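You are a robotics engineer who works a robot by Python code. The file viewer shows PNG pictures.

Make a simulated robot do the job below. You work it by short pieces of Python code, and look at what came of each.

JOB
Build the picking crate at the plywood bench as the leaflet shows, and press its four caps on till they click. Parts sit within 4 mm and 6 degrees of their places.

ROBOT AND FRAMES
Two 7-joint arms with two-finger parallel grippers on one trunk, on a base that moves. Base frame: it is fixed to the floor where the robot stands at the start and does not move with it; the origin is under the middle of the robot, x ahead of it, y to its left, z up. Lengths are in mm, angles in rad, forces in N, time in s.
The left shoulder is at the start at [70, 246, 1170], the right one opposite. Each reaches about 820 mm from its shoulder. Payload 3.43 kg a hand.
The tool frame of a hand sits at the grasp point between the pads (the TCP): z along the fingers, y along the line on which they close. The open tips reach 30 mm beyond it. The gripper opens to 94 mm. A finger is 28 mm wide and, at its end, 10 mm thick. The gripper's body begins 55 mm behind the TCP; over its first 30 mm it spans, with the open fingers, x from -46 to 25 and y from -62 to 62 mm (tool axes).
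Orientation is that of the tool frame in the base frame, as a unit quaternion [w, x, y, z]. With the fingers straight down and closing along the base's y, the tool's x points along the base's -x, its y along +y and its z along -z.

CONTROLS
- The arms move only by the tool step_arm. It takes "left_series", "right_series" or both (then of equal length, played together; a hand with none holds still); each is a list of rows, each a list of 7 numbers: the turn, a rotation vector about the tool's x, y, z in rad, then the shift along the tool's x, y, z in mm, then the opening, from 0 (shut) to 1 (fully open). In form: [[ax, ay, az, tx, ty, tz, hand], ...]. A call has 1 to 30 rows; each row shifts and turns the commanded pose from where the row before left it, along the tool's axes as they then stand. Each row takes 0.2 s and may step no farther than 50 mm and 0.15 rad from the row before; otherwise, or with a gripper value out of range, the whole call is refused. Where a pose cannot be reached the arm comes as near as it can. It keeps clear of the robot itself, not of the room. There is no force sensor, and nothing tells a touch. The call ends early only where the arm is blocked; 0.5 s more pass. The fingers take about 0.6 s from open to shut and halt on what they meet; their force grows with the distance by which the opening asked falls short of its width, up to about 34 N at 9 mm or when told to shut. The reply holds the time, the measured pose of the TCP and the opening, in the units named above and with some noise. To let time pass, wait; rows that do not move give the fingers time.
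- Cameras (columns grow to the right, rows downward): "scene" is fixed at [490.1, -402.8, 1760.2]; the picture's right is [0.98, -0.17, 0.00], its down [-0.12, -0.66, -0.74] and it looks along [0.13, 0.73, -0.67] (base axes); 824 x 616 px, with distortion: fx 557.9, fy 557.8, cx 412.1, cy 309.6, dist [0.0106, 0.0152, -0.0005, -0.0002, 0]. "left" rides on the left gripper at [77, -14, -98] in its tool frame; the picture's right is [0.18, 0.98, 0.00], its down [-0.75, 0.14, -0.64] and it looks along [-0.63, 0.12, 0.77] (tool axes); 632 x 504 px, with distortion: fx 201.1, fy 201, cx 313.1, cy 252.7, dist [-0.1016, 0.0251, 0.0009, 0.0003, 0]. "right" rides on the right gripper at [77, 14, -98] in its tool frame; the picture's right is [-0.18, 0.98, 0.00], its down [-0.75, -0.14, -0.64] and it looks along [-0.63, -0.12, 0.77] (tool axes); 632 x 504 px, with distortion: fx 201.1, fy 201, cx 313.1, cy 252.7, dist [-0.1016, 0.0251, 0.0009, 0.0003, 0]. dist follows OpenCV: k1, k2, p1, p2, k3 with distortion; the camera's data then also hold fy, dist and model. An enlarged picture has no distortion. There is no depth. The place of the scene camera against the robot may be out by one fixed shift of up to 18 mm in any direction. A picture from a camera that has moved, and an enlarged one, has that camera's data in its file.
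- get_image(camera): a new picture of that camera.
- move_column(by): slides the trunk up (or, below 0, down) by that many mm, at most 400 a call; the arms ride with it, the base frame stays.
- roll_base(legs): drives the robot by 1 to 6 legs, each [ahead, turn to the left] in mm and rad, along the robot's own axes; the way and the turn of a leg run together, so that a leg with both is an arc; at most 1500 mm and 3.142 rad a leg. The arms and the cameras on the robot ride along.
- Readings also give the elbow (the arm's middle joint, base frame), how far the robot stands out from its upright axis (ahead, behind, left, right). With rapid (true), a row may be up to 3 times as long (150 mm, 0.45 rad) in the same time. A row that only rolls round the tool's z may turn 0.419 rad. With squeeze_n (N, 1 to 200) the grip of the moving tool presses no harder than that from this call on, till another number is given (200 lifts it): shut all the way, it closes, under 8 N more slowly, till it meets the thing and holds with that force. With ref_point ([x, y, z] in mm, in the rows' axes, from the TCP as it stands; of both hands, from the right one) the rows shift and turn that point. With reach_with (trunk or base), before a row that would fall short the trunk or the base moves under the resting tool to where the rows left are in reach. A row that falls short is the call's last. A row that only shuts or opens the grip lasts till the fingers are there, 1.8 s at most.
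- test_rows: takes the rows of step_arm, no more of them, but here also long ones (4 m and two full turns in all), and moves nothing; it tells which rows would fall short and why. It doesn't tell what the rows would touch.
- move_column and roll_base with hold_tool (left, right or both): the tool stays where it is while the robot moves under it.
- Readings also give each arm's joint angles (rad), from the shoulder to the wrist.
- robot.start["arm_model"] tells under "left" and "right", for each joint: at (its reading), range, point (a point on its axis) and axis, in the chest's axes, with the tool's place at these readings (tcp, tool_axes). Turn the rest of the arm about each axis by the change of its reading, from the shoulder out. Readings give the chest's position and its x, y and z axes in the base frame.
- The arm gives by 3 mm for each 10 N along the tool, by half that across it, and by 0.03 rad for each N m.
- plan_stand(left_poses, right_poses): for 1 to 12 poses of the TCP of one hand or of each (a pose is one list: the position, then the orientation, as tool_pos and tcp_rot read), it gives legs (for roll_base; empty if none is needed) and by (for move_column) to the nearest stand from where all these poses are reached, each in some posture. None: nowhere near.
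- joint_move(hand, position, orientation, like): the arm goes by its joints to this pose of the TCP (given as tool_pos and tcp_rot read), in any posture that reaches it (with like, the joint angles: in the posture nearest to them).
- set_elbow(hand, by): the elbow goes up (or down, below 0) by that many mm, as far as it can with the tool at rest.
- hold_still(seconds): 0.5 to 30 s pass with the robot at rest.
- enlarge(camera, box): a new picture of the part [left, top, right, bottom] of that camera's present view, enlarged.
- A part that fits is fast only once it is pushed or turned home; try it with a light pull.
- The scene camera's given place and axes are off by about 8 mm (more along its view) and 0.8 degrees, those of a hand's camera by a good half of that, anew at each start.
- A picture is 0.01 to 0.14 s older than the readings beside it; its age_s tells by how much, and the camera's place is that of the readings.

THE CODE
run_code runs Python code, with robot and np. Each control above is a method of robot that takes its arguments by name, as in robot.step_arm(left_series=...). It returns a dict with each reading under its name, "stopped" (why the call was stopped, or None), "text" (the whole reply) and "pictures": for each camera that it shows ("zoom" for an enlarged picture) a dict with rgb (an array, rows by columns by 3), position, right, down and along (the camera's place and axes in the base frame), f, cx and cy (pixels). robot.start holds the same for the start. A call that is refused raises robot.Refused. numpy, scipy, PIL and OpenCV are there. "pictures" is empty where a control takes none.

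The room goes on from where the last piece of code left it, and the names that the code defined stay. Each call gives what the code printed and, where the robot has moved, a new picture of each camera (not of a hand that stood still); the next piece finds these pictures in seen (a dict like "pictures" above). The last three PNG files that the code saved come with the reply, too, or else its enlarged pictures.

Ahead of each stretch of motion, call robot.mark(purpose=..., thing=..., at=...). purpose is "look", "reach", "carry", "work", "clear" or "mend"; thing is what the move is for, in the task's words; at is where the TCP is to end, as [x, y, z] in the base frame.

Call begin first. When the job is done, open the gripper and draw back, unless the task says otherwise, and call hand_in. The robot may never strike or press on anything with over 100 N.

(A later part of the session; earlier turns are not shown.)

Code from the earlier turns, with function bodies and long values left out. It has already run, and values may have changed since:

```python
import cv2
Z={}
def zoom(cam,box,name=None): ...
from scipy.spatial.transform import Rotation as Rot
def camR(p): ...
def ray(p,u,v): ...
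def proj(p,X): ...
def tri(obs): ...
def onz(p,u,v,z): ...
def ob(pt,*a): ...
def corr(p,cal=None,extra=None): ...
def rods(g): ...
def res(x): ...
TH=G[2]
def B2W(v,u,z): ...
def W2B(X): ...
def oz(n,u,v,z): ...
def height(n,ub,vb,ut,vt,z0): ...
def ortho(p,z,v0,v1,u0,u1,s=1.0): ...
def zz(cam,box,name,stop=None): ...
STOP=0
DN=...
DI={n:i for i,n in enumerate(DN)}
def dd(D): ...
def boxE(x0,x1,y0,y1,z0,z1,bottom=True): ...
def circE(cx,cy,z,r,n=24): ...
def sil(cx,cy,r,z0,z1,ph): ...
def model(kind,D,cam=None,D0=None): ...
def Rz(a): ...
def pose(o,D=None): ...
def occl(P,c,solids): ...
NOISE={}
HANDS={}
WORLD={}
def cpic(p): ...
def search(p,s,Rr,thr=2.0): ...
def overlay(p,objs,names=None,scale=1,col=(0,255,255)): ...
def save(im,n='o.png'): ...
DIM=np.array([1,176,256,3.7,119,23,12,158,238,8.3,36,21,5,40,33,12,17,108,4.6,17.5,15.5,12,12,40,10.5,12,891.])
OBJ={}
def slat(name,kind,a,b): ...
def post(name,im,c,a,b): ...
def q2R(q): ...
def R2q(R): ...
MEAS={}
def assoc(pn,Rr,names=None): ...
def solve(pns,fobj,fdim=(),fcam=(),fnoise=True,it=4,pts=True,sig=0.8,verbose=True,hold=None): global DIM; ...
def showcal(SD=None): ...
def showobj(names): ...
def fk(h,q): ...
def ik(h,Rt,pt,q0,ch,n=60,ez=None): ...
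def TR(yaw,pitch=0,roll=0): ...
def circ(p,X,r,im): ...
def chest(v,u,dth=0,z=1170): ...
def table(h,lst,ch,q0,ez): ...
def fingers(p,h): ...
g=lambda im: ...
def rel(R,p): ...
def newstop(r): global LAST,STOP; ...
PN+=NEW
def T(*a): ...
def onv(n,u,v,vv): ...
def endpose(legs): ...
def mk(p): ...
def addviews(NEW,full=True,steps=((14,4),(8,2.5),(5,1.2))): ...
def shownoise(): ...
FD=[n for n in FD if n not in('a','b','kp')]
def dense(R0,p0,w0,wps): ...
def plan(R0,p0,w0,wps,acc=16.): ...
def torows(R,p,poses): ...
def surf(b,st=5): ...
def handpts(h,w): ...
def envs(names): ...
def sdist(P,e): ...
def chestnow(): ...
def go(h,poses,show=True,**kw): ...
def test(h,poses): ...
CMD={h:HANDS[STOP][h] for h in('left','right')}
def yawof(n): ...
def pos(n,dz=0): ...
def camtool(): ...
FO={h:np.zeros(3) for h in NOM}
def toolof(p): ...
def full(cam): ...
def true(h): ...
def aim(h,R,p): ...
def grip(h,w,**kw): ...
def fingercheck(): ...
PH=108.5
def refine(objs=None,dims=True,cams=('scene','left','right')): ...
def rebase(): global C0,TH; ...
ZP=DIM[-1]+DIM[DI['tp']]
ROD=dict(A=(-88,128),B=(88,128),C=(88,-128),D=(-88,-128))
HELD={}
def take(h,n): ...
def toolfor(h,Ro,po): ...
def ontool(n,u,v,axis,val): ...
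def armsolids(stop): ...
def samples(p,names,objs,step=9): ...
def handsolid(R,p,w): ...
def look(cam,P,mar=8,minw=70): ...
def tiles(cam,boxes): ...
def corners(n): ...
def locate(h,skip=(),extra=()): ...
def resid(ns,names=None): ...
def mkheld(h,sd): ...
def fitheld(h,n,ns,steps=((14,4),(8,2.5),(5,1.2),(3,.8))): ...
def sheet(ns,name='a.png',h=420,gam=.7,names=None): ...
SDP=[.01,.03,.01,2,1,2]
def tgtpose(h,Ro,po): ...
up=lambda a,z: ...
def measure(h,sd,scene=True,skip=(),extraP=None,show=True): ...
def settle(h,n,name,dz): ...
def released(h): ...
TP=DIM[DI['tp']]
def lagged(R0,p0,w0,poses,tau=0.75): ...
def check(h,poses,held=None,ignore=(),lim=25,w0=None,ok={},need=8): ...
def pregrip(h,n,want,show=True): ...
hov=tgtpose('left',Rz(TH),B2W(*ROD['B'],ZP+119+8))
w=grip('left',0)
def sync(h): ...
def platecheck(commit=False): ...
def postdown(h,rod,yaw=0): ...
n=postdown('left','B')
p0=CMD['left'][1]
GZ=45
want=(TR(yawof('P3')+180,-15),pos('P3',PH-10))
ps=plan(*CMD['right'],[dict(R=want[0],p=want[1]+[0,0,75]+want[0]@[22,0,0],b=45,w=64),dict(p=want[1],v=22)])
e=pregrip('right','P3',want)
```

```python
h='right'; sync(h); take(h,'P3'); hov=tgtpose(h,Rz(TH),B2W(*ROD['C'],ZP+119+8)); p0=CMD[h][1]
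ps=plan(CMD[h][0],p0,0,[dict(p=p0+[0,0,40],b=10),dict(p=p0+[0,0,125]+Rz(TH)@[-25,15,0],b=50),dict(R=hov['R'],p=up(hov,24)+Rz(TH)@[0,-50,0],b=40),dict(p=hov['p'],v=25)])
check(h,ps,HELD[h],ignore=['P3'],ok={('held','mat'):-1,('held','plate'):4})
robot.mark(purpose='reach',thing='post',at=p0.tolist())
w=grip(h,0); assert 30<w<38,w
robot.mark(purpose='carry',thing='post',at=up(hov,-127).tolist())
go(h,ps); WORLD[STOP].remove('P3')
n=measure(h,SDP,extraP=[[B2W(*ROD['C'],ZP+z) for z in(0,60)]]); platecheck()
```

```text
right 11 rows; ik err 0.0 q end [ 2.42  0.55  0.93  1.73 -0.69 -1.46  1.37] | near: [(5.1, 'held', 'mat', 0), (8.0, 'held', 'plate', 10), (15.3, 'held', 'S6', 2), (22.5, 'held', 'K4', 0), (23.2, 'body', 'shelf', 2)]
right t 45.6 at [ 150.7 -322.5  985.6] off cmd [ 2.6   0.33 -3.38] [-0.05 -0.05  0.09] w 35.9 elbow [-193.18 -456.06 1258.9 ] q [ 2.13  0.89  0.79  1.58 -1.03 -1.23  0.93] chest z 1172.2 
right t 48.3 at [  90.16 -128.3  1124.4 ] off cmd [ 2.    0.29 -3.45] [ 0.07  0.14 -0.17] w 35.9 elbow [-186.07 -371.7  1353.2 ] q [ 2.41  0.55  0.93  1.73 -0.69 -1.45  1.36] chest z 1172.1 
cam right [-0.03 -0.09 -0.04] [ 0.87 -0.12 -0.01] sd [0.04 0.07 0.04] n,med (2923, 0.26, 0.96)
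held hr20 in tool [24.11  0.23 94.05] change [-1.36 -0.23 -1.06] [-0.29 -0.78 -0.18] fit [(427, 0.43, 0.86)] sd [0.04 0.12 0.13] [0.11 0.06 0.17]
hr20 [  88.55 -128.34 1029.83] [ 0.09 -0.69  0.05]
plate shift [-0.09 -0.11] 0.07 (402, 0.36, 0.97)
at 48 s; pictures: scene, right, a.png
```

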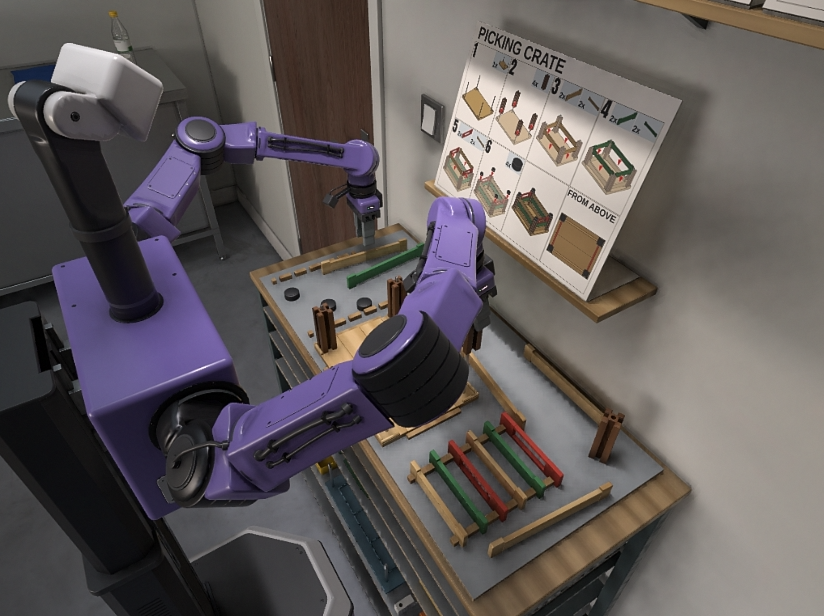

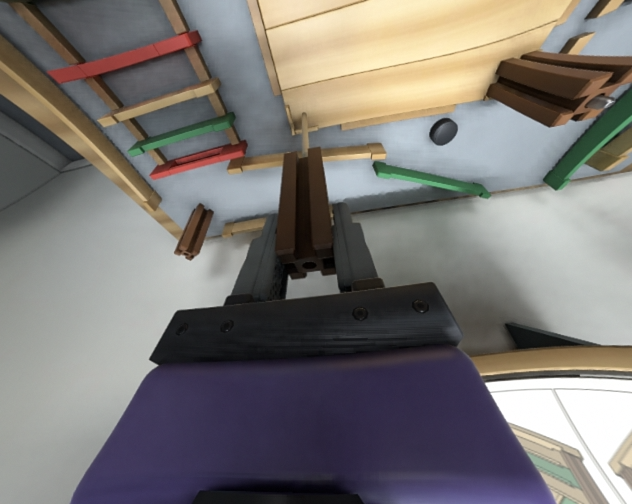

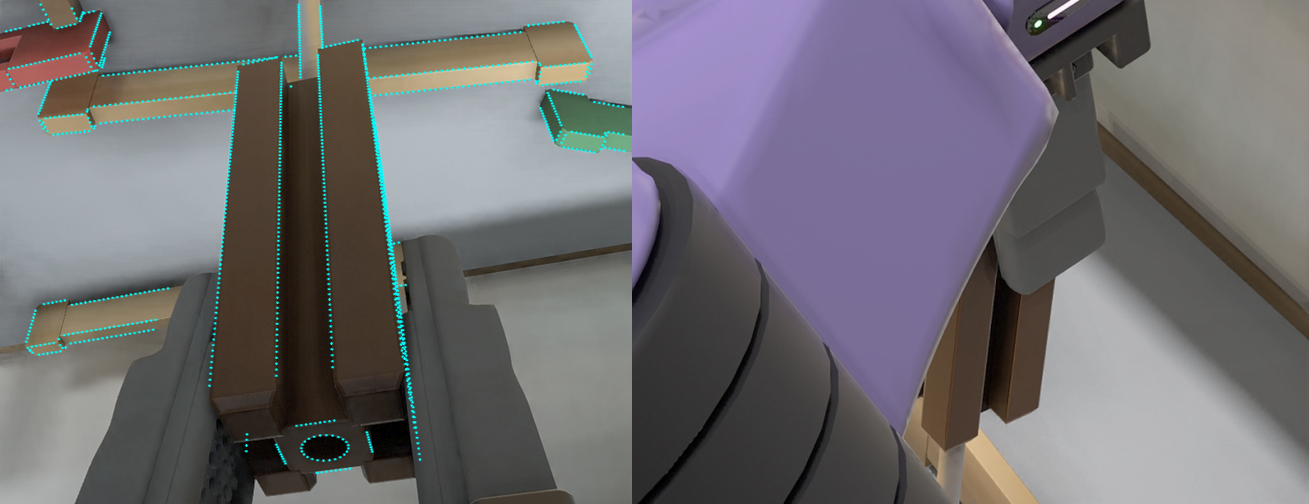

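```python
_arm=armsolids
NOARM=[False]
def armsolids(stop): return [] if NOARM[0] else _arm(stop)
ks=[k for k in Z if Z[k]['stop']==STOP and Z[k]['cam']=='scene']; s_=ks[0]; nh=[k for k in Z if Z[k]['stop']==STOP and Z[k]['cam']=='right'][-1]
NOARM[0]=True
for Rr,sg in((6,1.5),(4,1),(3,.8)):
    assoc(s_,Rr,[n]); m=MEAS[s_][n]; keep=(m['m'][:,0]>395+(600-m['m'][:,1])*0.28-60)&(m['m'][:,1]>360); MEAS[s_][n]={k:v[keep] for k,v in m.items()}
    assoc(nh,Rr,[n]); solve([s_,nh],[n],fnoise=False,sig=sg,verbose=False)
showobj([n]); print(resid([s_]),resid([nh])); sheet([nh,s_],h=504,names=[n,'plate']); NOARM[0]=False
```

```text
hr20 [  88.34 -128.28 1030.37] [ 0.05 -0.98  0.05]
(111, 0.86, 0.68) (429, 0.45, 0.89)
at 48 s; pictures: a.png
```

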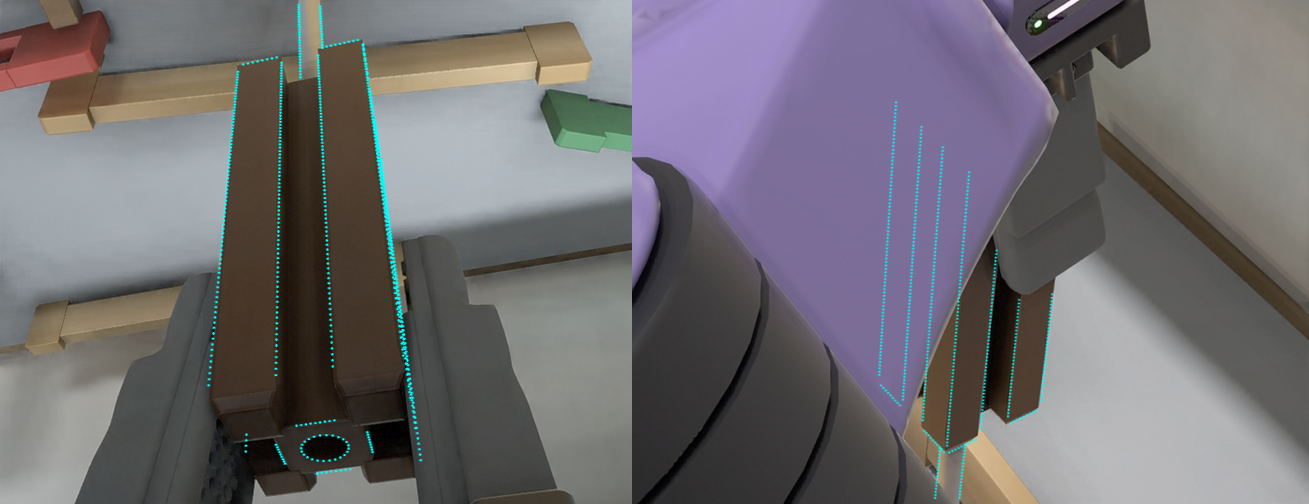

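```python
kp_=[k for k in Z if Z[k]['stop']==18 and Z[k]['cam']=='right'][0]; print(kp_)
R,t=pose(OBJ['P3']); OBJ['hx']=dict(kind='post',R=R.copy(),p=t.copy()); W18=WORLD[18]; WORLD[18]=[k for k in W18 if k!='P3']+['hx']; M0=MEAS[kp_]
for Rr,sg in((8,2.5),(5,1.2),(3,.8)):
    assoc(kp_,Rr,['hx']); solve([kp_],['hx'],fnoise=False,sig=sg,verbose=False)
showobj(['P3','hx']); print(resid([kp_])); WORLD[18]=W18; MEAS[kp_]=M0
save(np.hstack([g(Z[kp_]['rgb']),g(Z[nh]['rgb'])]),'a.png'); print({k:Z[kp_][k] for k in('f','cx','cy')},{k:Z[nh][k] for k in('f','cx','cy')})
```

```text
r_18_157
P3 [ 147.96 -322.23  890.52] [ 0.    0.   -1.44]
hx [ 148.13 -322.4   891.05] [-0.18 -0.53 -1.6 ]
(428, 0.39, 0.94)
{'f': 670.3, 'cx': 337.4, 'cy': 412.7} {'f': 671.1, 'cx': 337.2, 'cy': 405.8}
at 48 s; pictures: a.png
```

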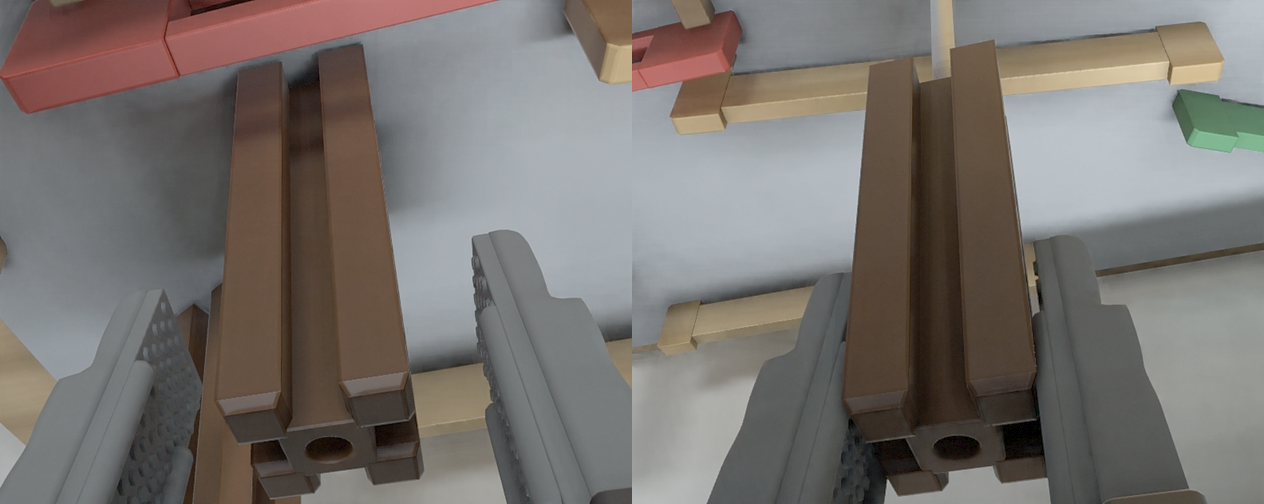

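```python
def sethold(h,Ro,po):
    Rt,pt=true(h); HELD[h]=[HELD[h][0],Rt.T@Ro,Rt.T@(po-pt)]
sethold('right',Rz(TH)@Rot.from_euler('xyz',[0.1,-0.25,0.05],degrees=True).as_matrix(),B2W(88.35,-128.3,1029.9))
n=postdown('right','C')
```

```text
right 12 rows; ik err 0.0 q end [ 2.22  0.53  0.83  1.83 -1.01 -1.17  1.43] | near: [(-3.4, 'held', 'plate', 14), (11.4, 'held', 'mat', 11), (14.4, 'finger', 'plate', 7)]
right t 51.1 at [  90.49 -128.    996.9 ] off cmd [ 2.59 -0.01 -2.01] [ 0.32 -0.2   0.08] w 35.9 elbow [-151.46 -369.53 1310.9 ] q [ 2.21  0.54  0.84  1.82 -1.02 -1.18  1.43] chest z 1172.4 
cam right [ 0.02 -0.08  0.07] [-0.56 -1.57 -0.96] sd [0.05 0.07 0.03] n,med (2278, 0.36, 0.91)
held hr21 in tool [24.16 -0.1  94.59] change [-0.13 -0.37  0.66] [ 0.25 -0.13  0.7 ] fit [(403, 0.55, 0.84)] sd [0.05 0.14 0.16] [0.14 0.07 0.19]
hr21 [  88.99 -127.97  902.63] [ 0.16 -0.42 -0.69]
at 51 s; pictures: scene, right, a.png
```

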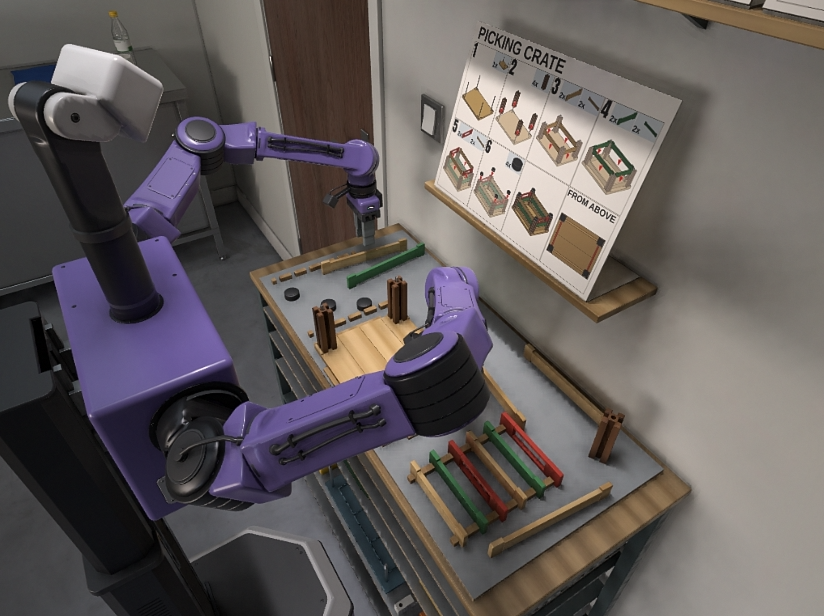

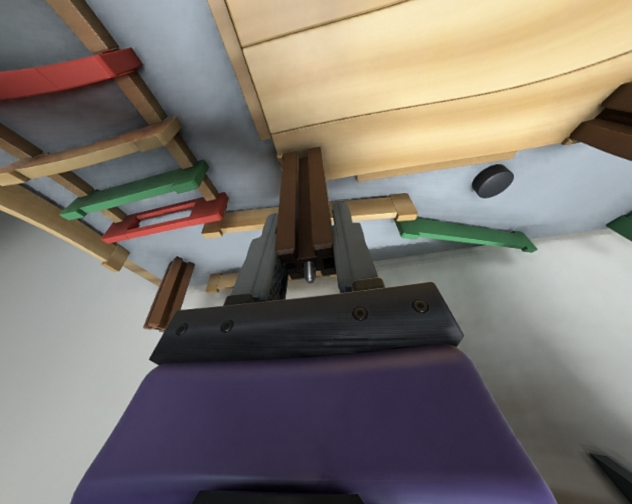

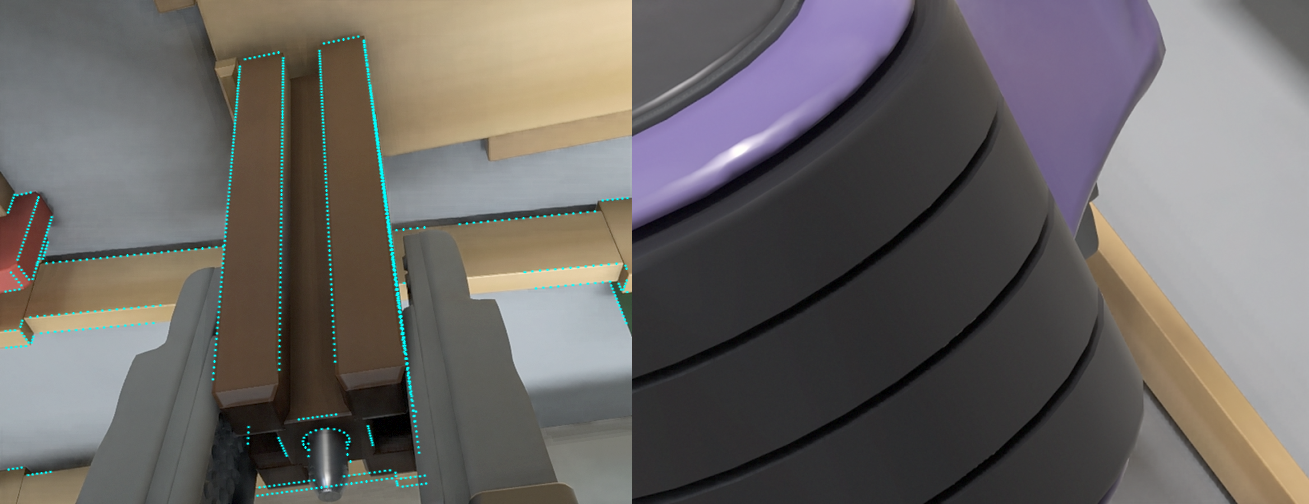

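```python
settle(h,n,'PC',TP); sync(h); p0=CMD[h][1]
want=(TR(yawof('P4')+270,-18),pos('P4',PH-10)); xh=want[0][:,0]*[1,1,0]; xh/=np.linalg.norm(xh)
ps=plan(CMD[h][0],p0,56,[dict(p=p0+[0,0,62],b=8),dict(p=p0+[0,0,90]+Rz(TH)@[0,-15,0],b=25),dict(R=want[0],p=want[1]+[0,0,75]+xh*85,b=50,w=64),dict(p=want[1]+[0,0,45]+xh*10,b=25,v=30),dict(p=want[1],v=20)])
WORLD[STOP].append('PC')
try: check(h,ps,w0=56,ok={('finger','PC'):6})
finally: WORLD[STOP].remove('PC')
test(h,ps)
robot.mark(purpose='clear',thing='post',at=(p0+[0,0,90]).tolist())
grip(h,56); released(h)
robot.mark(purpose='reach',thing='post',at=want[1].tolist())
go(h,ps)
e=pregrip(h,'P4',want)
```

```text
right 16 rows; ik err 0.0 q end [ 1.9   0.82  0.98  1.12 -0.77 -1.26  0.03] | near: [(10.2, 'finger', 'PC', 2), (11.3, 'body', 'shelf', 12), (15.8, 'finger', 'P4', 13), (16.9, 'finger', 'plate', 3)]
test: every row is in reach
right t 51.7 at [  91.25 -127.44  995.8 ] off cmd [ 3.14  0.51 -4.45] [ 0.08 -0.03  0.02] w 55.6 elbow [-153.74 -371.75 1310.1 ] q [ 2.21  0.54  0.84  1.82 -1.02 -1.17  1.43] chest z 1172.2 
right t 55.6 at [ 221.98 -367.46  984.8 ] off cmd [ 3.44  0.63 -4.22] [-0.21  0.22  0.13] w 64.8 elbow [-156.25 -431.06 1223.1 ] q [ 1.9   0.79  0.96  1.09 -0.74 -1.25  0.01] chest z 1172.7 
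cam right [0.04 0.07 0.02] [-0.52  0.1   0.48] sd [0.02 0.05 0.03] n,med (2358, 0.31, 0.94)
true-want in tool [ 0.19 -0.53  1.88] [ 0.07  0.27 -0.13] (1117, 0.3, 0.98)
at 56 s; pictures: scene, right, a.png
```

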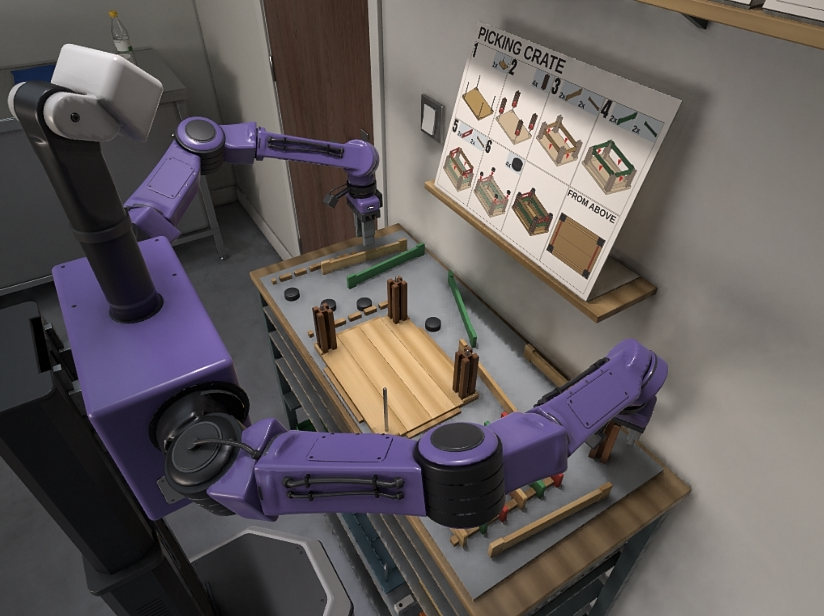

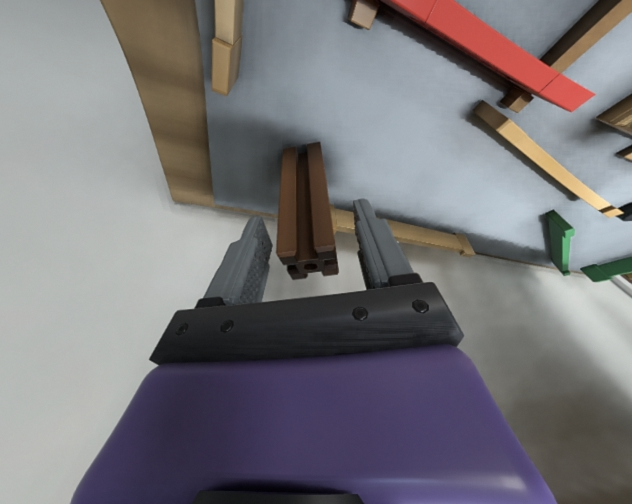

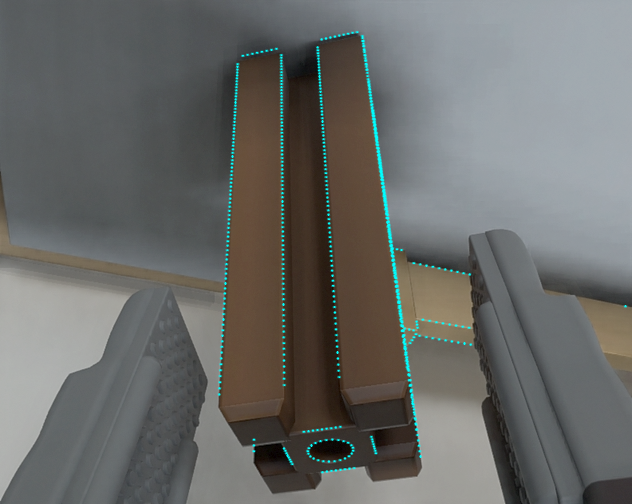

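```python
sync(h); take(h,'P4'); hov=tgtpose(h,Rz(TH),B2W(*ROD['D'],ZP+119+8)); p0=CMD[h][1]; R0=CMD[h][0]
ps=plan(R0,p0,0,[dict(p=p0+[0,0,25],b=10),dict(p=p0+[0,0,85]+xh*80,b=50),dict(R=hov['R'],p=up(hov,24)+Rz(TH)@[25,-55,0],b=50),dict(p=hov['p'],v=25)])
check(h,ps,HELD[h],ignore=['P4'],ok={('held','mat'):-1,('held','plate'):4}); test(h,ps)
robot.mark(purpose='reach',thing='post',at=p0.tolist())
w=grip(h,0); assert 30<w<38,w
robot.mark(purpose='carry',thing='post',at=up(hov,-127).tolist())
go(h,ps); WORLD[STOP].remove('P4')
n=measure(h,SDP,extraP=[[B2W(*ROD['D'],ZP+z) for z in(0,60)]]); platecheck()
```

```text
right 16 rows; ik err 0.0 q end [ 2.43  1.04  1.14  2.27 -0.47 -1.53 -0.  ] | near: [(5.0, 'held', 'mat', 0), (8.0, 'held', 'plate', 15), (16.7, 'body', 'shelf', 2)]
test: every row is in reach
right t 56.5 at [ 222.22 -367.66  984.7 ] off cmd [ 3.08  0.71 -2.47] [0.02 0.03 0.03] w 35.7 elbow [-156.25 -431.06 1223.1 ] q [ 1.9   0.79  0.96  1.09 -0.74 -1.25  0.01] chest z 1172.7 
right t 60.3 at [ -85.14 -127.5  1123.3 ] off cmd [ 2.32  0.11 -2.74] [-0.04 -0.14  0.14] w 35.7 elbow [-248.8  -481.01 1285.7 ] q [ 2.37  1.05  1.19  2.26 -0.49 -1.55  0.01] chest z 1172.9 
cam right [-0.16  0.11  0.11] [ 1.96 -0.47  0.85] sd [0.08 0.13 0.07] n,med (1717, 0.4, 0.81)
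held hr25 in tool [28.71  0.87 91.49] change [-1.09  0.15 -0.45] [-0.39 -0.92  0.04] fit [(404, 0.39, 0.85)] sd [0.13 0.04 0.14] [0.06 0.12 0.16]
hr25 [ -87.33 -128.64 1030.9 ] [1.07 0.32 0.28]
plate shift [-0.01 -0.17] 0.003 (384, 0.2, 0.98)
at 60 s; pictures: scene, right, a.png
```

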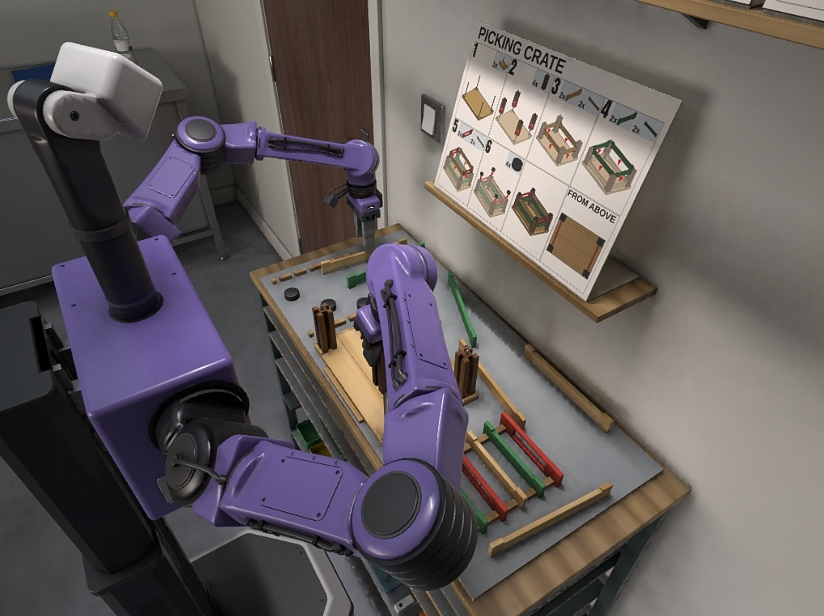

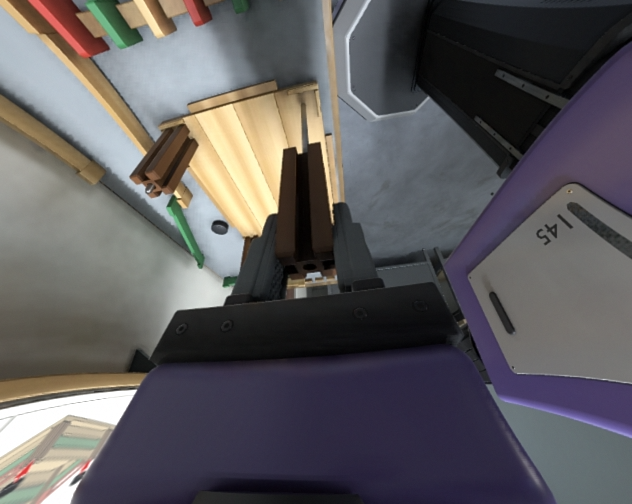

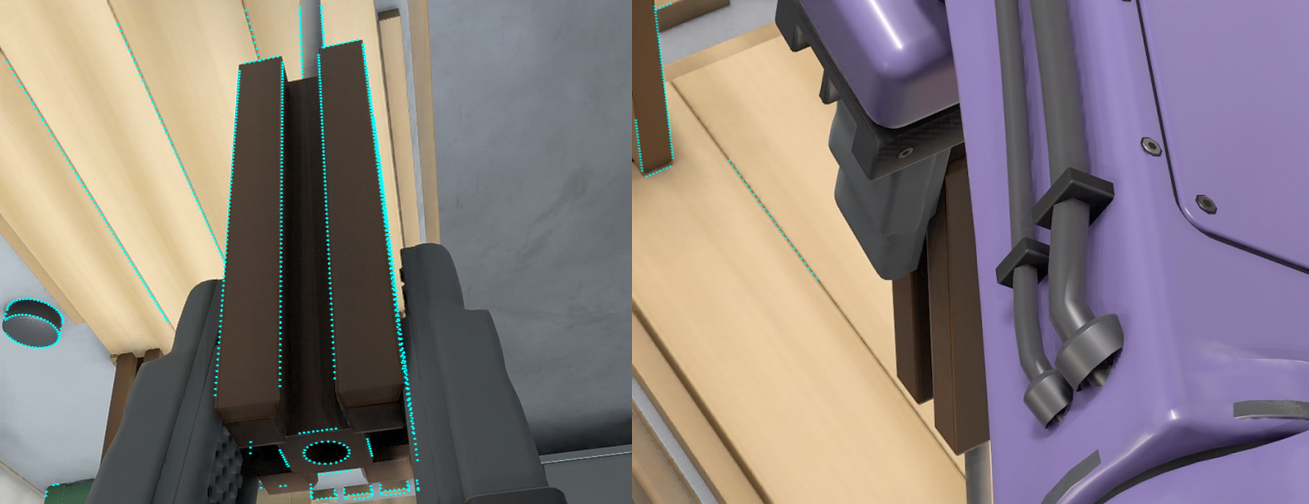

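```python
def cur(cam=None): return [k for k in MEAS if Z[k]['stop']==STOP and (cam is None or Z[k]['cam']==cam)]
def refit(names,h=None,ns=None,steps=((8,2),(4,1),(3,.8)),verbose=True):
    ns=list(ns if ns is not None else (cur(h) if h else []))
    for nm in names:
        s_=look('scene',corners(nm),8)
        if s_: ns.append(s_)
    st_=[k for k in WORLD[STOP] if not k.startswith('h')]
    for Rr,sg in steps:
        for k in ns: assoc(k,Rr,st_)
        SD=solve(ns,names,sig=sg,verbose=False)
    if verbose:
        for nm in names:
            R,t=pose(OBJ[nm]); print(nm,W2B(t),'yaw %.2f'%yawof(nm),resid(ns,[nm]),'sd',SD[('o',nm)][:2],np.degrees(SD[('o',nm)][2]).round(2))
    return ns
ns=refit(['PA','PB','PC'],'right')
print(NOISE[('right',STOP)][3:],{k:resid(ns,[k]) for k in WORLD[STOP] if any(k in MEAS[x_] for x_ in ns)})
n=mkheld(h,SDP); nh=look(h,corners(n)); fitheld(h,n,[nh])
sheet(ns[:4],h=330); sheet(ns[-3:],'b.png',h=330)
```

```text
PA [-88.08 127.5  902.39] yaw -0.30 (401, 0.41, 0.98) sd [0.03 0.07] 0.14
PB [ 87.19 127.16 902.39] yaw 0.04 (1, 9.0, 0.0) sd [5. 5.] 5.73
PC [  87.95 -127.73  902.39] yaw 0.44 (753, 0.37, 0.94) sd [0.03 0.05] 0.11
[ 2.2  -0.47  1.12] {'L1': (38, 0.38, 0.87), 'L2': (4, 0.1, 1.0), 'L3': (184, 0.17, 0.96), 'L4': (349, 0.14, 1.0), 'L5': (108, 0.42, 0.99), 'S2': (19, 0.54, 1.0), 'S3': (28, 0.42, 0.93), 'S4': (63, 0.49, 0.92), 'S5': (42, 0.14, 0.93), 'S6': (38, 0.12, 0.95), 'C1': (39, 0.55, 1.0), 'C2': (52, 0.38, 0.92), 'C4': (144, 0.21, 0.98), 'plate': (505, 0.24, 0.98), 'K1': (77, 0.17, 0.92), 'K2': (42, 0.29, 0.95), 'K3': (87, 0.33, 0.92), 'PA': (401, 0.41, 0.98), 'PC': (753, 0.37, 0.94)}
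held hr25 in tool [28.69  0.86 91.57] change [-0.02 -0.01  0.08] [-0.01  0.03 -0.04] fit [(407, 0.39, 0.85)] sd [0.13 0.04 0.14] [0.06 0.12 0.16]
hr25 [ -87.41 -128.42 1030.65] [1.   0.28 0.33]
at 60 s; pictures: a.png, b.png
```

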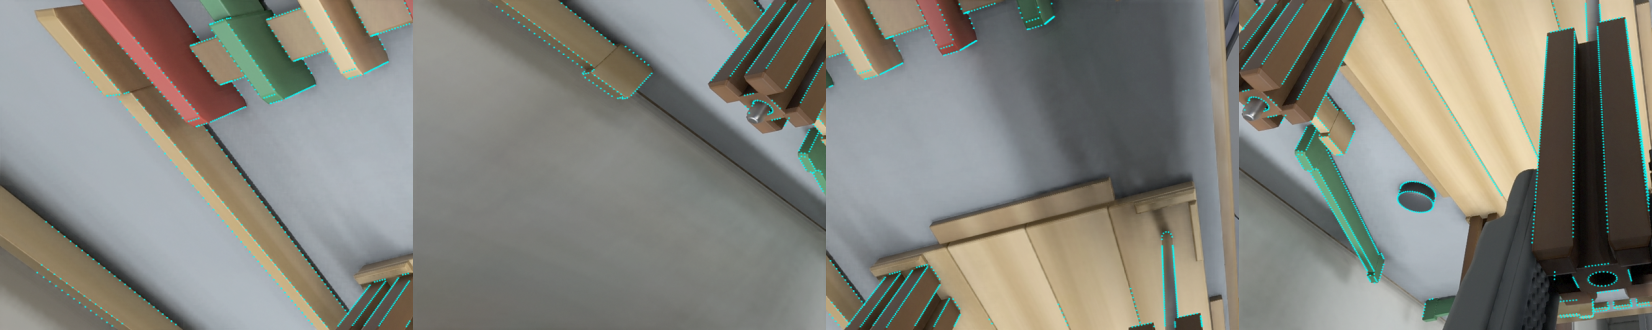

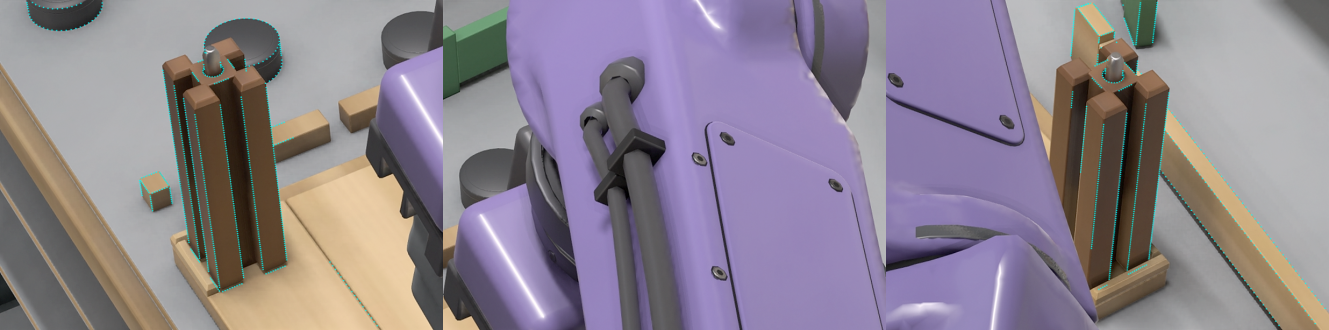

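```python
sethold('right',Rz(TH)@Rot.from_euler('xyz',[0.4,0.15,0.3],degrees=True).as_matrix(),B2W(-87.5,-128.5,1030.2))
n=postdown('right','D')
```

```text
right 12 rows; ik err 0.0 q end [ 2.13  1.08  1.03  2.38 -0.96 -1.27 -0.03] | near: [(-3.4, 'held', 'plate', 14), (11.4, 'held', 'mat', 11), (13.9, 'finger', 'plate', 14)]
right t 63.2 at [ -86.48 -126.54  996.2 ] off cmd [ 1.17  1.44 -2.1 ] [ 0.25  0.17 -0.17] w 35.7 elbow [-225.42 -483.34 1244.9 ] q [ 2.12  1.07  1.03  2.37 -0.96 -1.25 -0.04] chest z 1173.2 
cam right [-0.11  0.12 -0.03] [ 2.79 -0.66  0.39] sd [0.06 0.13 0.07] n,med (1043, 0.44, 0.84)
held hr26 in tool [28.6   0.75 91.28] change [-0.31 -0.21 -0.69] [-0.03 -0.8  -0.15] fit [(389, 0.41, 0.85)] sd [0.13 0.05 0.14] [0.07 0.12 0.18]
hr26 [ -87.98 -127.42  903.37] [1.17 0.13 0.06]
at 63 s; pictures: scene, right, a.png
```

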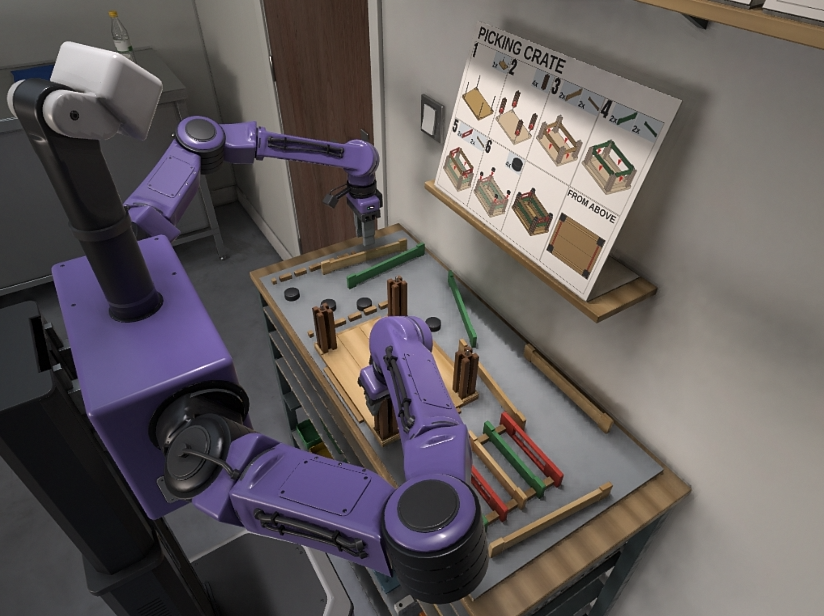

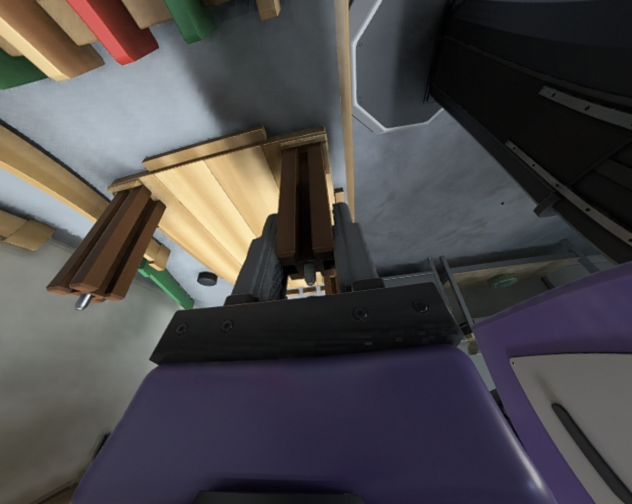

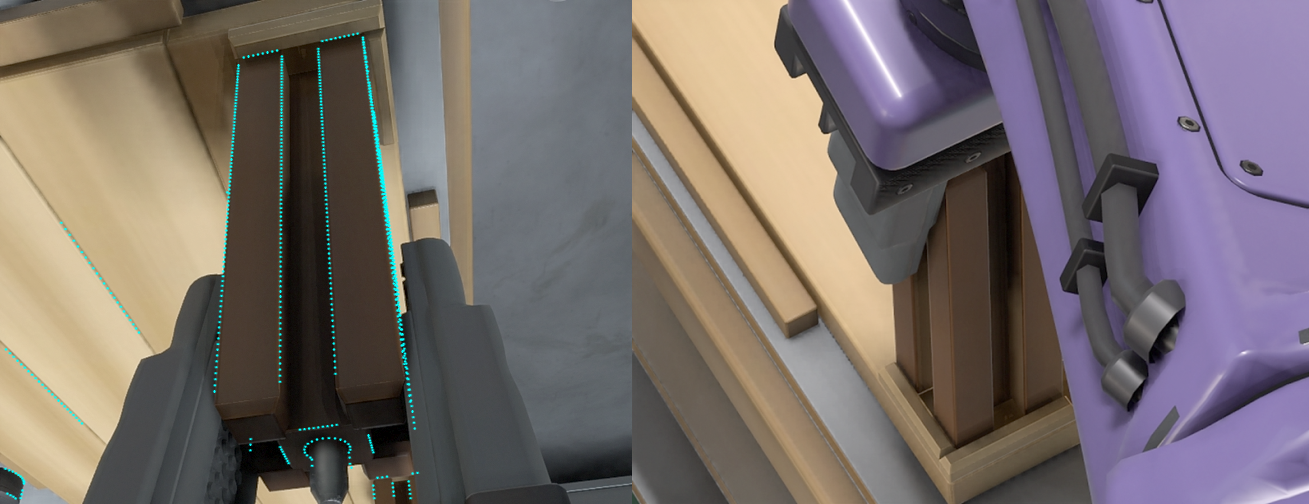

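```python
import time
t0=time.time()
def globalcal():
    pns=[k for k in MEAS if (k in PN or Z[k]['cam']!='scene') and Z[k]['stop'] not in(10,) and len(MEAS[k])]
    bak={k:MEAS[k] for k in pns}
    for k in pns: MEAS[k]={a:b for a,b in MEAS[k].items() if not a.startswith('h') and a not in MOVABLE}
    pns2=[k for k in pns if MEAS[k]]
    objs=sorted({a for k in pns2 for a in MEAS[k]})
    SD=solve(pns2,objs,FD,('scene','left','right'),verbose=False,it=4)
    MEAS.update(bak); showcal(SD); fingercheck(); return SD
MOVABLE={'PA','PB','PC','PD'}
rel0={k:(W2B(pos(k)),yawof(k)) for k in('PA','PB','PC')}; Rn,tn=pose(OBJ[n]); reln=W2B(tn)
q0=OBJ['plate']['q'].copy()
SD=globalcal(); print(time.time()-t0, OBJ['plate']['q']-q0)
rebase(); ZP=DIM[-1]+DIM[DI['tp']]; TP=DIM[DI['tp']]; print('ZP',ZP); print(dict(zip(DN,np.round(DIM,2).tolist())))
for k,(b,y) in rel0.items(): OBJ[k]['q']=np.r_[B2W(*b)[:2],TH+np.radians(y)]
OBJ[n]['p']=B2W(*reln)
shownoise()
```

```text
scene [ 0.49  0.36 -0.02] [4.22 2.44 1.27] ('+-', array([0.01, 0.04, 0.03]), array([0.68, 1.14, 1.07]))
left [ 0.5  -0.04  0.25] [-1.86  3.6   8.5 ] ('+-', array([0.03, 0.04, 0.04]), array([0.48, 1.1 , 1.16]))
right [-0.05 -0.09 -0.07] [ 2.13 -0.69 -2.77] ('+-', array([0.03, 0.05, 0.04]), array([0.43, 1.27, 0.93]))
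left tip centre [ 0.85 -0.7  27.34] 1.5
right tip centre [ 1.47 -0.57 27.19] 5.1
3.385115146636963 [0.83 0.99 0.  ]
ZP 901.9964020038146
{'one': 1.0, 'a': 176.0, 'b': 256.0, 'rr': 3.44, 'hr': 119.0, 'm': 23.0, 'tp': 11.88, 'Ls': 157.79, 'Ll': 237.84, 't': 7.95, 'H': 35.69, 'e': 21.96, 'g': 5.16, 'er': 36.24, 'pw': 31.93, 'pg': 9.34, 'pc': 15.94, 'ph': 108.36, 'hole': 4.11, 'cr': 17.79, 'ch': 13.82, 'kw': 11.64, 'kh': 11.51, 'kp': 40.0, 'kg': 10.38, 'ke': 9.6, 'ZM': 890.11}
('left', 0) [-0.08  0.02 -0.01  0.05  0.07  0.35]
('right', 0) [ 0.01 -0.06 -0.06 -0.67  0.42 -0.12]
('left', 2) [ 0.01  0.07  0.07  0.16 -0.23 -0.15]
('right', 1) [ 0.06  0.01  0.01  0.29  0.84 -0.1 ]
('left', 3) [-0.01  0.02 -0.03 -0.22  0.44  0.6 ]
('right', 3) [-0.02 -0.01  0.01  0.47  0.56 -0.02]
('left', 4) [-0.03 -0.   -0.07 -0.16 -0.51 -1.41]
('left', 5) [-0.06 -0.05 -0.03  0.28  0.84  0.06]
('left', 6) [-0.01  0.    0.05 -0.19  0.59 -0.17]
('left', 7) [ 0.    0.01 -0.03  0.66 -0.75  0.01]
('left', 8) [ 0.04 -0.02  0.05  0.39 -0.76  0.47]
('left', 10) [ 0.02  0.    0.07 -1.68  0.97 -2.58]
('left', 11) [ 0.03 -0.05  0.04 -0.69  0.16  0.03]
('left', 12) [ 0.    0.03 -0.07  0.49  0.52  0.13]
('left', 14) [ 0.05 -0.05  0.02 -0.21  0.76  1.22]
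('left', 15) [ 0.1   0.01  0.04 -0.72 -0.8  -0.37]
('right', 17) [ 0.04 -0.02 -0.07  0.12 -0.81 -0.37]
('right', 18) [ 0.    0.03  0.02 -0.08 -1.03  0.34]
('right', 20) [ 0.02 -0.1  -0.05  0.87  0.51 -0.12]
('right', 21) [ 0.04 -0.11  0.05 -0.46 -1.07 -1.09]
('right', 23) [ 0.06  0.06  0.02 -1.12  0.79  0.85]
('right', 25) [-0.12  0.09  0.07  0.06 -0.1   0.56]
('right', 26) [-0.1   0.11 -0.    0.72 -0.18 -0.17]
at 63 s; pictures: none, as the robot has not moved
```

```python
for k in FO: FO[k]=np.array([0,FO[k][1],0])
locate('left'); Rt,pt=true('left')
s_=look('scene',np.array([[110,-14,-130],[-50,0,-100],[0,0,35],[0,62,-55],[0,-62,-55]])@Rt.T+pt,6)
p=Z[s_]; im=g(p['rgb']).copy(); circ(p,pt+Rt@[85,-15.5,-108],(22,),im)
for P in (surf((-46,25,-62,62,-85,-55),200),): pass
for e in boxE(-46,25,-62,62,-85,-55)+boxE(-14,14,-27,-17,10,30):
    uv=proj(cpic(p),np.array(e)@Rt.T+pt); cv2.line(im,tuple(uv[0].astype(int).tolist()),tuple(uv[1].astype(int).tolist()),(0,255,255),1)
save(im,'a.png')
```

```text
cam left [ 0.01 -0.    0.03] [-0.71 -1.27 -0.17] sd [0.05 0.07 0.08] n,med (1200, 0.38, 0.91)
at 63 s; pictures: a.png
```

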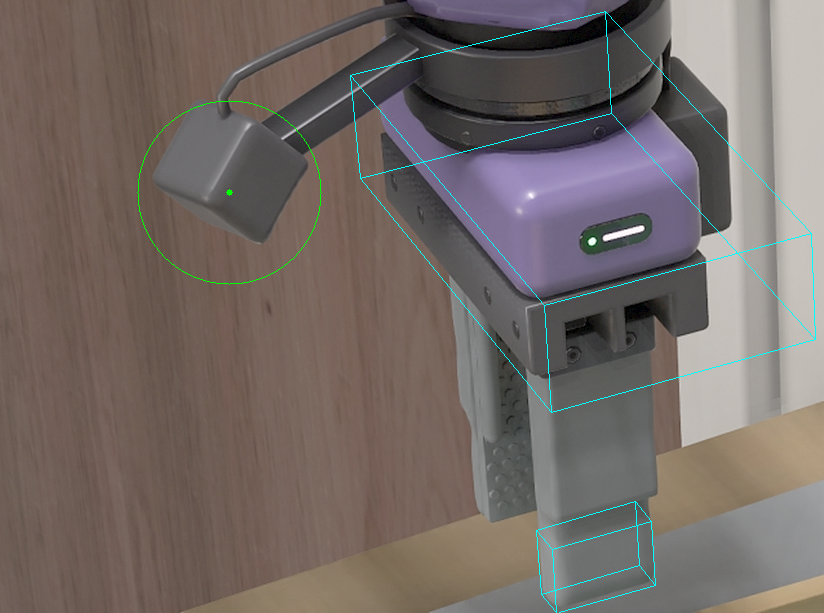

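```python
_dense=dense
def dense(R0,p0,w0,wps):
    s,P,Rm,Wd,V=_dense(R0,p0,w0,wps)
    Ws=[w0]
    for w in wps: Ws.append(w.get('w',Ws[-1]))
    return s,P,Rm,Wd,V
_plan=plan
def plan(R0,p0,w0,wps,acc=16.):
    ps=_plan(R0,p0,w0,wps,acc); lv=[w0]+[w['w'] for w in wps if 'w' in w]; out=[]; k=0
    for R,p,w in ps:
        while k+1<len(lv) and abs(w-lv[k])>1e-6 and (w-lv[k])*(lv[k+1]-lv[k])>0 or (k+1<len(lv) and lv[k+1]==lv[k]): k+=1
        out.append((R,p,lv[k]))
    return out
GZ=42
h='right'; settle(h,n,'PD',TP); sync(h); p0=CMD[h][1]
want=(TR(yawof('S1')+180),pos('S1',GZ))
ps=plan(CMD[h][0],p0,56,[dict(p=p0+[0,0,62],b=8),dict(p=p0+[0,0,85]+Rz(TH)@[0,-25,0],b=25),dict(R=want[0],p=want[1]+[0,0,125],b=60,w=24),dict(p=want[1]+[0,0,30],v=35),dict(p=want[1],v=14)])
print([round(x_[2]) for x_ in ps])
WORLD[STOP].append('PD')
try: check(h,ps,w0=56,ok={('finger','PD'):6,('finger','S1'):6,('finger','S2'):4})
finally: WORLD[STOP].remove('PD')
test(h,ps)
robot.mark(purpose='clear',thing='post',at=(p0+[0,0,85]).tolist())
grip(h,56); released(h)
robot.mark(purpose='reach',thing='short wooden slat',at=want[1].tolist())
go(h,ps)
e=pregrip(h,'S1',want)
```

```text
[56, 56, 56, 24, 24, 24, 24, 24, 24, 24, 24, 24, 24]
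right 13 rows; ik err 0.0 q end [ 2.17  1.51  0.78  2.36 -1.17 -1.69 -0.2 ] | near: [(5.2, 'finger', 'S2', 12), (8.0, 'finger', 'S1', 11), (10.9, 'finger', 'PD', 3), (12.0, 'finger', 'mat', 12), (12.3, 'finger', 'plate', 3)]
test: every row is in reach
right t 63.8 at [ -87.7  -126.98  996.1 ] off cmd [-0.12 -1.22 -0.44] [-0.11  0.01 -0.05] w 55.9 elbow [-227.01 -483.75 1244.9 ] q [ 2.12  1.07  1.03  2.37 -0.96 -1.25 -0.04] chest z 1173.1 
right t 66.9 at [ -89.27 -300.54  933.7 ] off cmd [ 0.7  -0.61  1.59] [-0.44 -0.16  0.06] w 23.7 elbow [-327.08 -528.84 1176.2 ] q [ 2.2   1.5   0.76  2.36 -1.16 -1.7  -0.2 ] chest z 1171.7 
cam right [-0.13  0.04 -0.07] [0.19 0.33 0.81] sd [0.03 0.06 0.04] n,med (2506, 0.45, 0.87)
true-want in tool [ 0.59 -0.05 -0.68] [ 0.14  0.17 -0.14] (564, 0.45, 0.82)
at 67 s; pictures: scene, right, a.png
```

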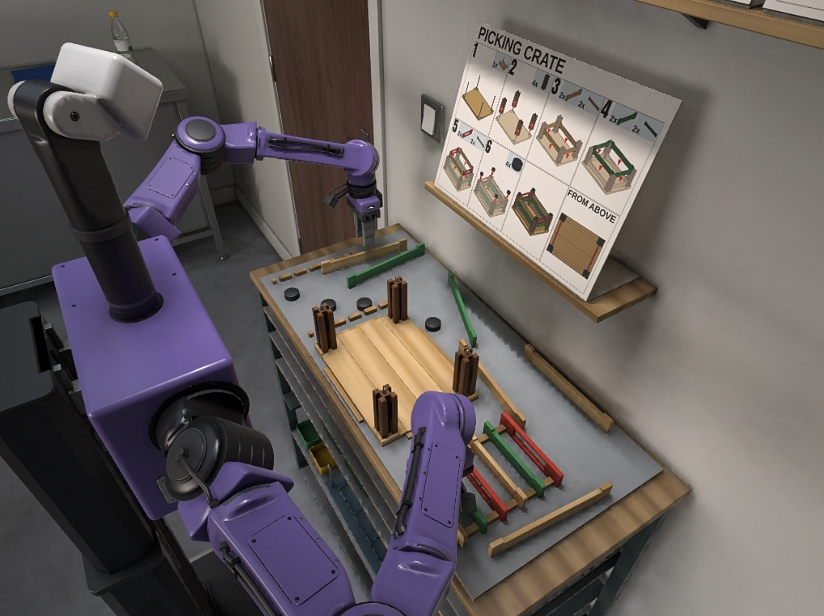

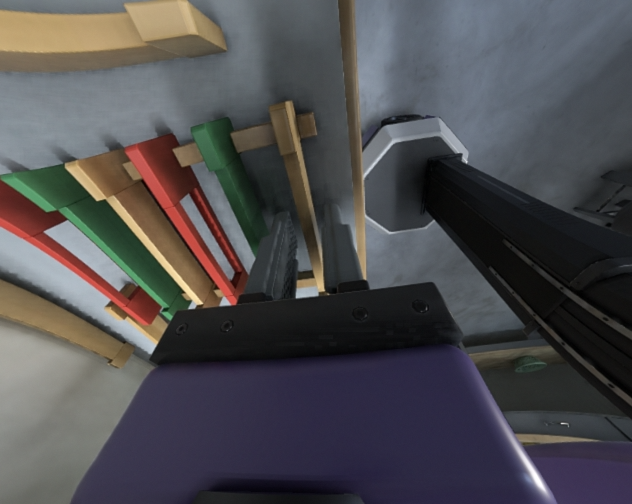

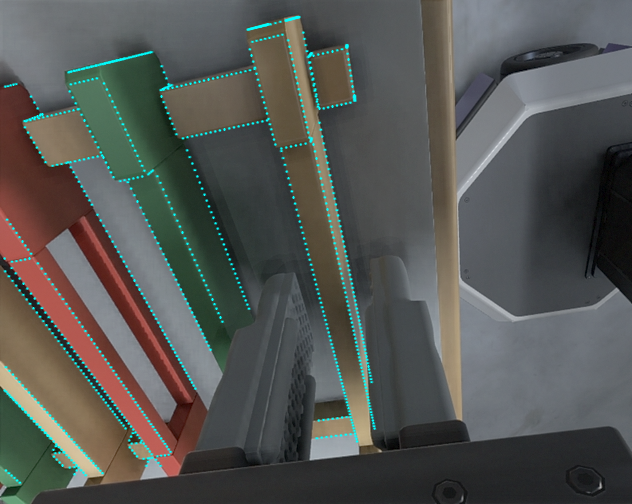

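```python
refit(['PA','PB','PC','PD'],ns=[])
PH=108.4
SIDE=dict(left=('PA','PB'),right=('PD','PC'),far=('PC','PB'),near=('PD','PA'))
def slot(side):
    """centre line between the two facing grooves: centre and bench yaw"""
    a,b=SIDE[side]; A_,B_=pos(a),pos(b); d=(B_-A_)/np.linalg.norm(B_-A_); P=[]
    for nm,c,s in((a,A_,1),(b,B_,-1)):
        R=pose(OBJ[nm])[0]; ax=max([R[:,0],R[:,1],-R[:,0],-R[:,1]],key=lambda v:s*v@d); P.append(c+ax*13)
    d=P[1]-P[0]; c=(P[0]+P[1])/2; return c,np.degrees(np.arctan2(d[1],d[0])-TH)
def slatpose(h,side,toolyaw,z):
    c,y=slot(side); _,Rh,ph=HELD[h]; c=np.r_[c[:2],z]
    R=max([Rz(TH+np.radians(y+k)) for k in(0,180)],key=lambda R:(R@Rh.T)[:,0]@TR(toolyaw)[:,0]); return R,c
for s in SIDE: c,y=slot(s); print(s,W2B(c),y)
SDS=[.01,.004,.01,.7,1,.5]
sync(h); take(h,'S1'); hov=tgtpose(h,*slatpose(h,'left',180,ZP+PH+5)); p0=CMD[h][1]; R0=CMD[h][0]
ps=plan(R0,p0,0,[dict(p=p0+[0,0,20],v=15,b=0),dict(p=p0+[0,0,60],b=15),dict(p=p0+[0,0,175]+Rz(TH)@[30,10,0],R=R0@Rz(np.radians(12)),b=70),dict(R=hov['R'],p=up(hov,45)+Rz(TH)@[-10,-110,0],b=60),dict(p=up(hov,35),b=25),dict(p=hov['p'],v=18)])
check(h,ps,HELD[h],ignore=['S1'],ok={('held','mat'):-1,('held','plate'):4,('held','K3'):0.5,('held','K4'):0.5,('held','PA'):4,('held','PB'):4}); test(h,ps)
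robot.mark(purpose='reach',thing='short wooden slat',at=p0.tolist())
w=grip(h,0); assert 3<w<11,w
robot.mark(purpose='carry',thing='short wooden slat',at=up(hov,-PH-5).tolist())
go(h,ps); WORLD[STOP].remove('S1')
n=measure(h,SDS)
```

```text
PA [-88.05 127.52 901.98] yaw -0.33 (401, 0.4, 0.98) sd [0.03 0.07] 0.14
PB [ 87.39 127.33 901.98] yaw -0.11 (392, 0.42, 0.98) sd [0.03 0.07] 0.15
PC [  88.02 -127.66  901.98] yaw 0.10 (116, 0.34, 0.94) sd [0.04 0.07] 0.23
PD [ -88.45 -127.99  902.  ] yaw -0.72 (309, 0.45, 0.89) sd [0.03 0.06] 0.14
left [ -0.33 127.4  901.98] -0.03540624725309282
right [  -0.22 -127.92  901.99] 0.18010759076832694
far [ 87.68  -0.17 901.98] 90.15942817873946
near [-88.21  -0.24 901.99] 89.96019364105284
right 22 rows; ik err 0.0 q end [ 2.26 -0.21  1.02  1.3  -0.25 -1.47  1.56] | near: [(1.1, 'held', 'K3', 1), (1.2, 'held', 'K4', 1), (4.9, 'held', 'mat', 0), (5.3, 'held', 'plate', 21), (5.8, 'held', 'PA', 21), (5.8, 'held', 'PB', 21), (8.8, 'finger', 'S2', 0), (17.5, 'finger', 'mat', 0)]
test: every row is in reach
right t 67.5 at [ -89.46 -300.46  933.6 ] off cmd [0.46 0.05 0.8 ] [-0.18  0.04 -0.08] w 6.8 elbow [-327.08 -528.84 1176.2 ] q [ 2.2   1.5   0.76  2.36 -1.16 -1.7  -0.2 ] chest z 1171.7 
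right t 72.5 at [   0.67  127.23 1055.4 ] off cmd [ 1.59 -0.11 -2.68] [-0.17  0.01 -0.23] w 6.8 elbow [-147.12 -157.91 1335.8 ] q [ 2.25 -0.2   1.02  1.3  -0.26 -1.46  1.57] chest z 1171.4 
cam right [-0.01 -0.11  0.01] [0.64 0.91 1.08] sd [0.03 0.05 0.03] n,med (2876, 0.26, 0.95)
held hr30 in tool [-0.05 -0.17 42.41] change [ 0.66 -0.33 -0.28] [ 0.09  0.06 -0.17] fit [(113, 0.22, 0.93)] sd [0.2  0.16 0.15] [0.1  0.16 0.4 ]
hr30 [   0.7   127.36 1012.85] [-0.35  0.04 -0.12]
at 72 s; pictures: scene, right, a.png
```

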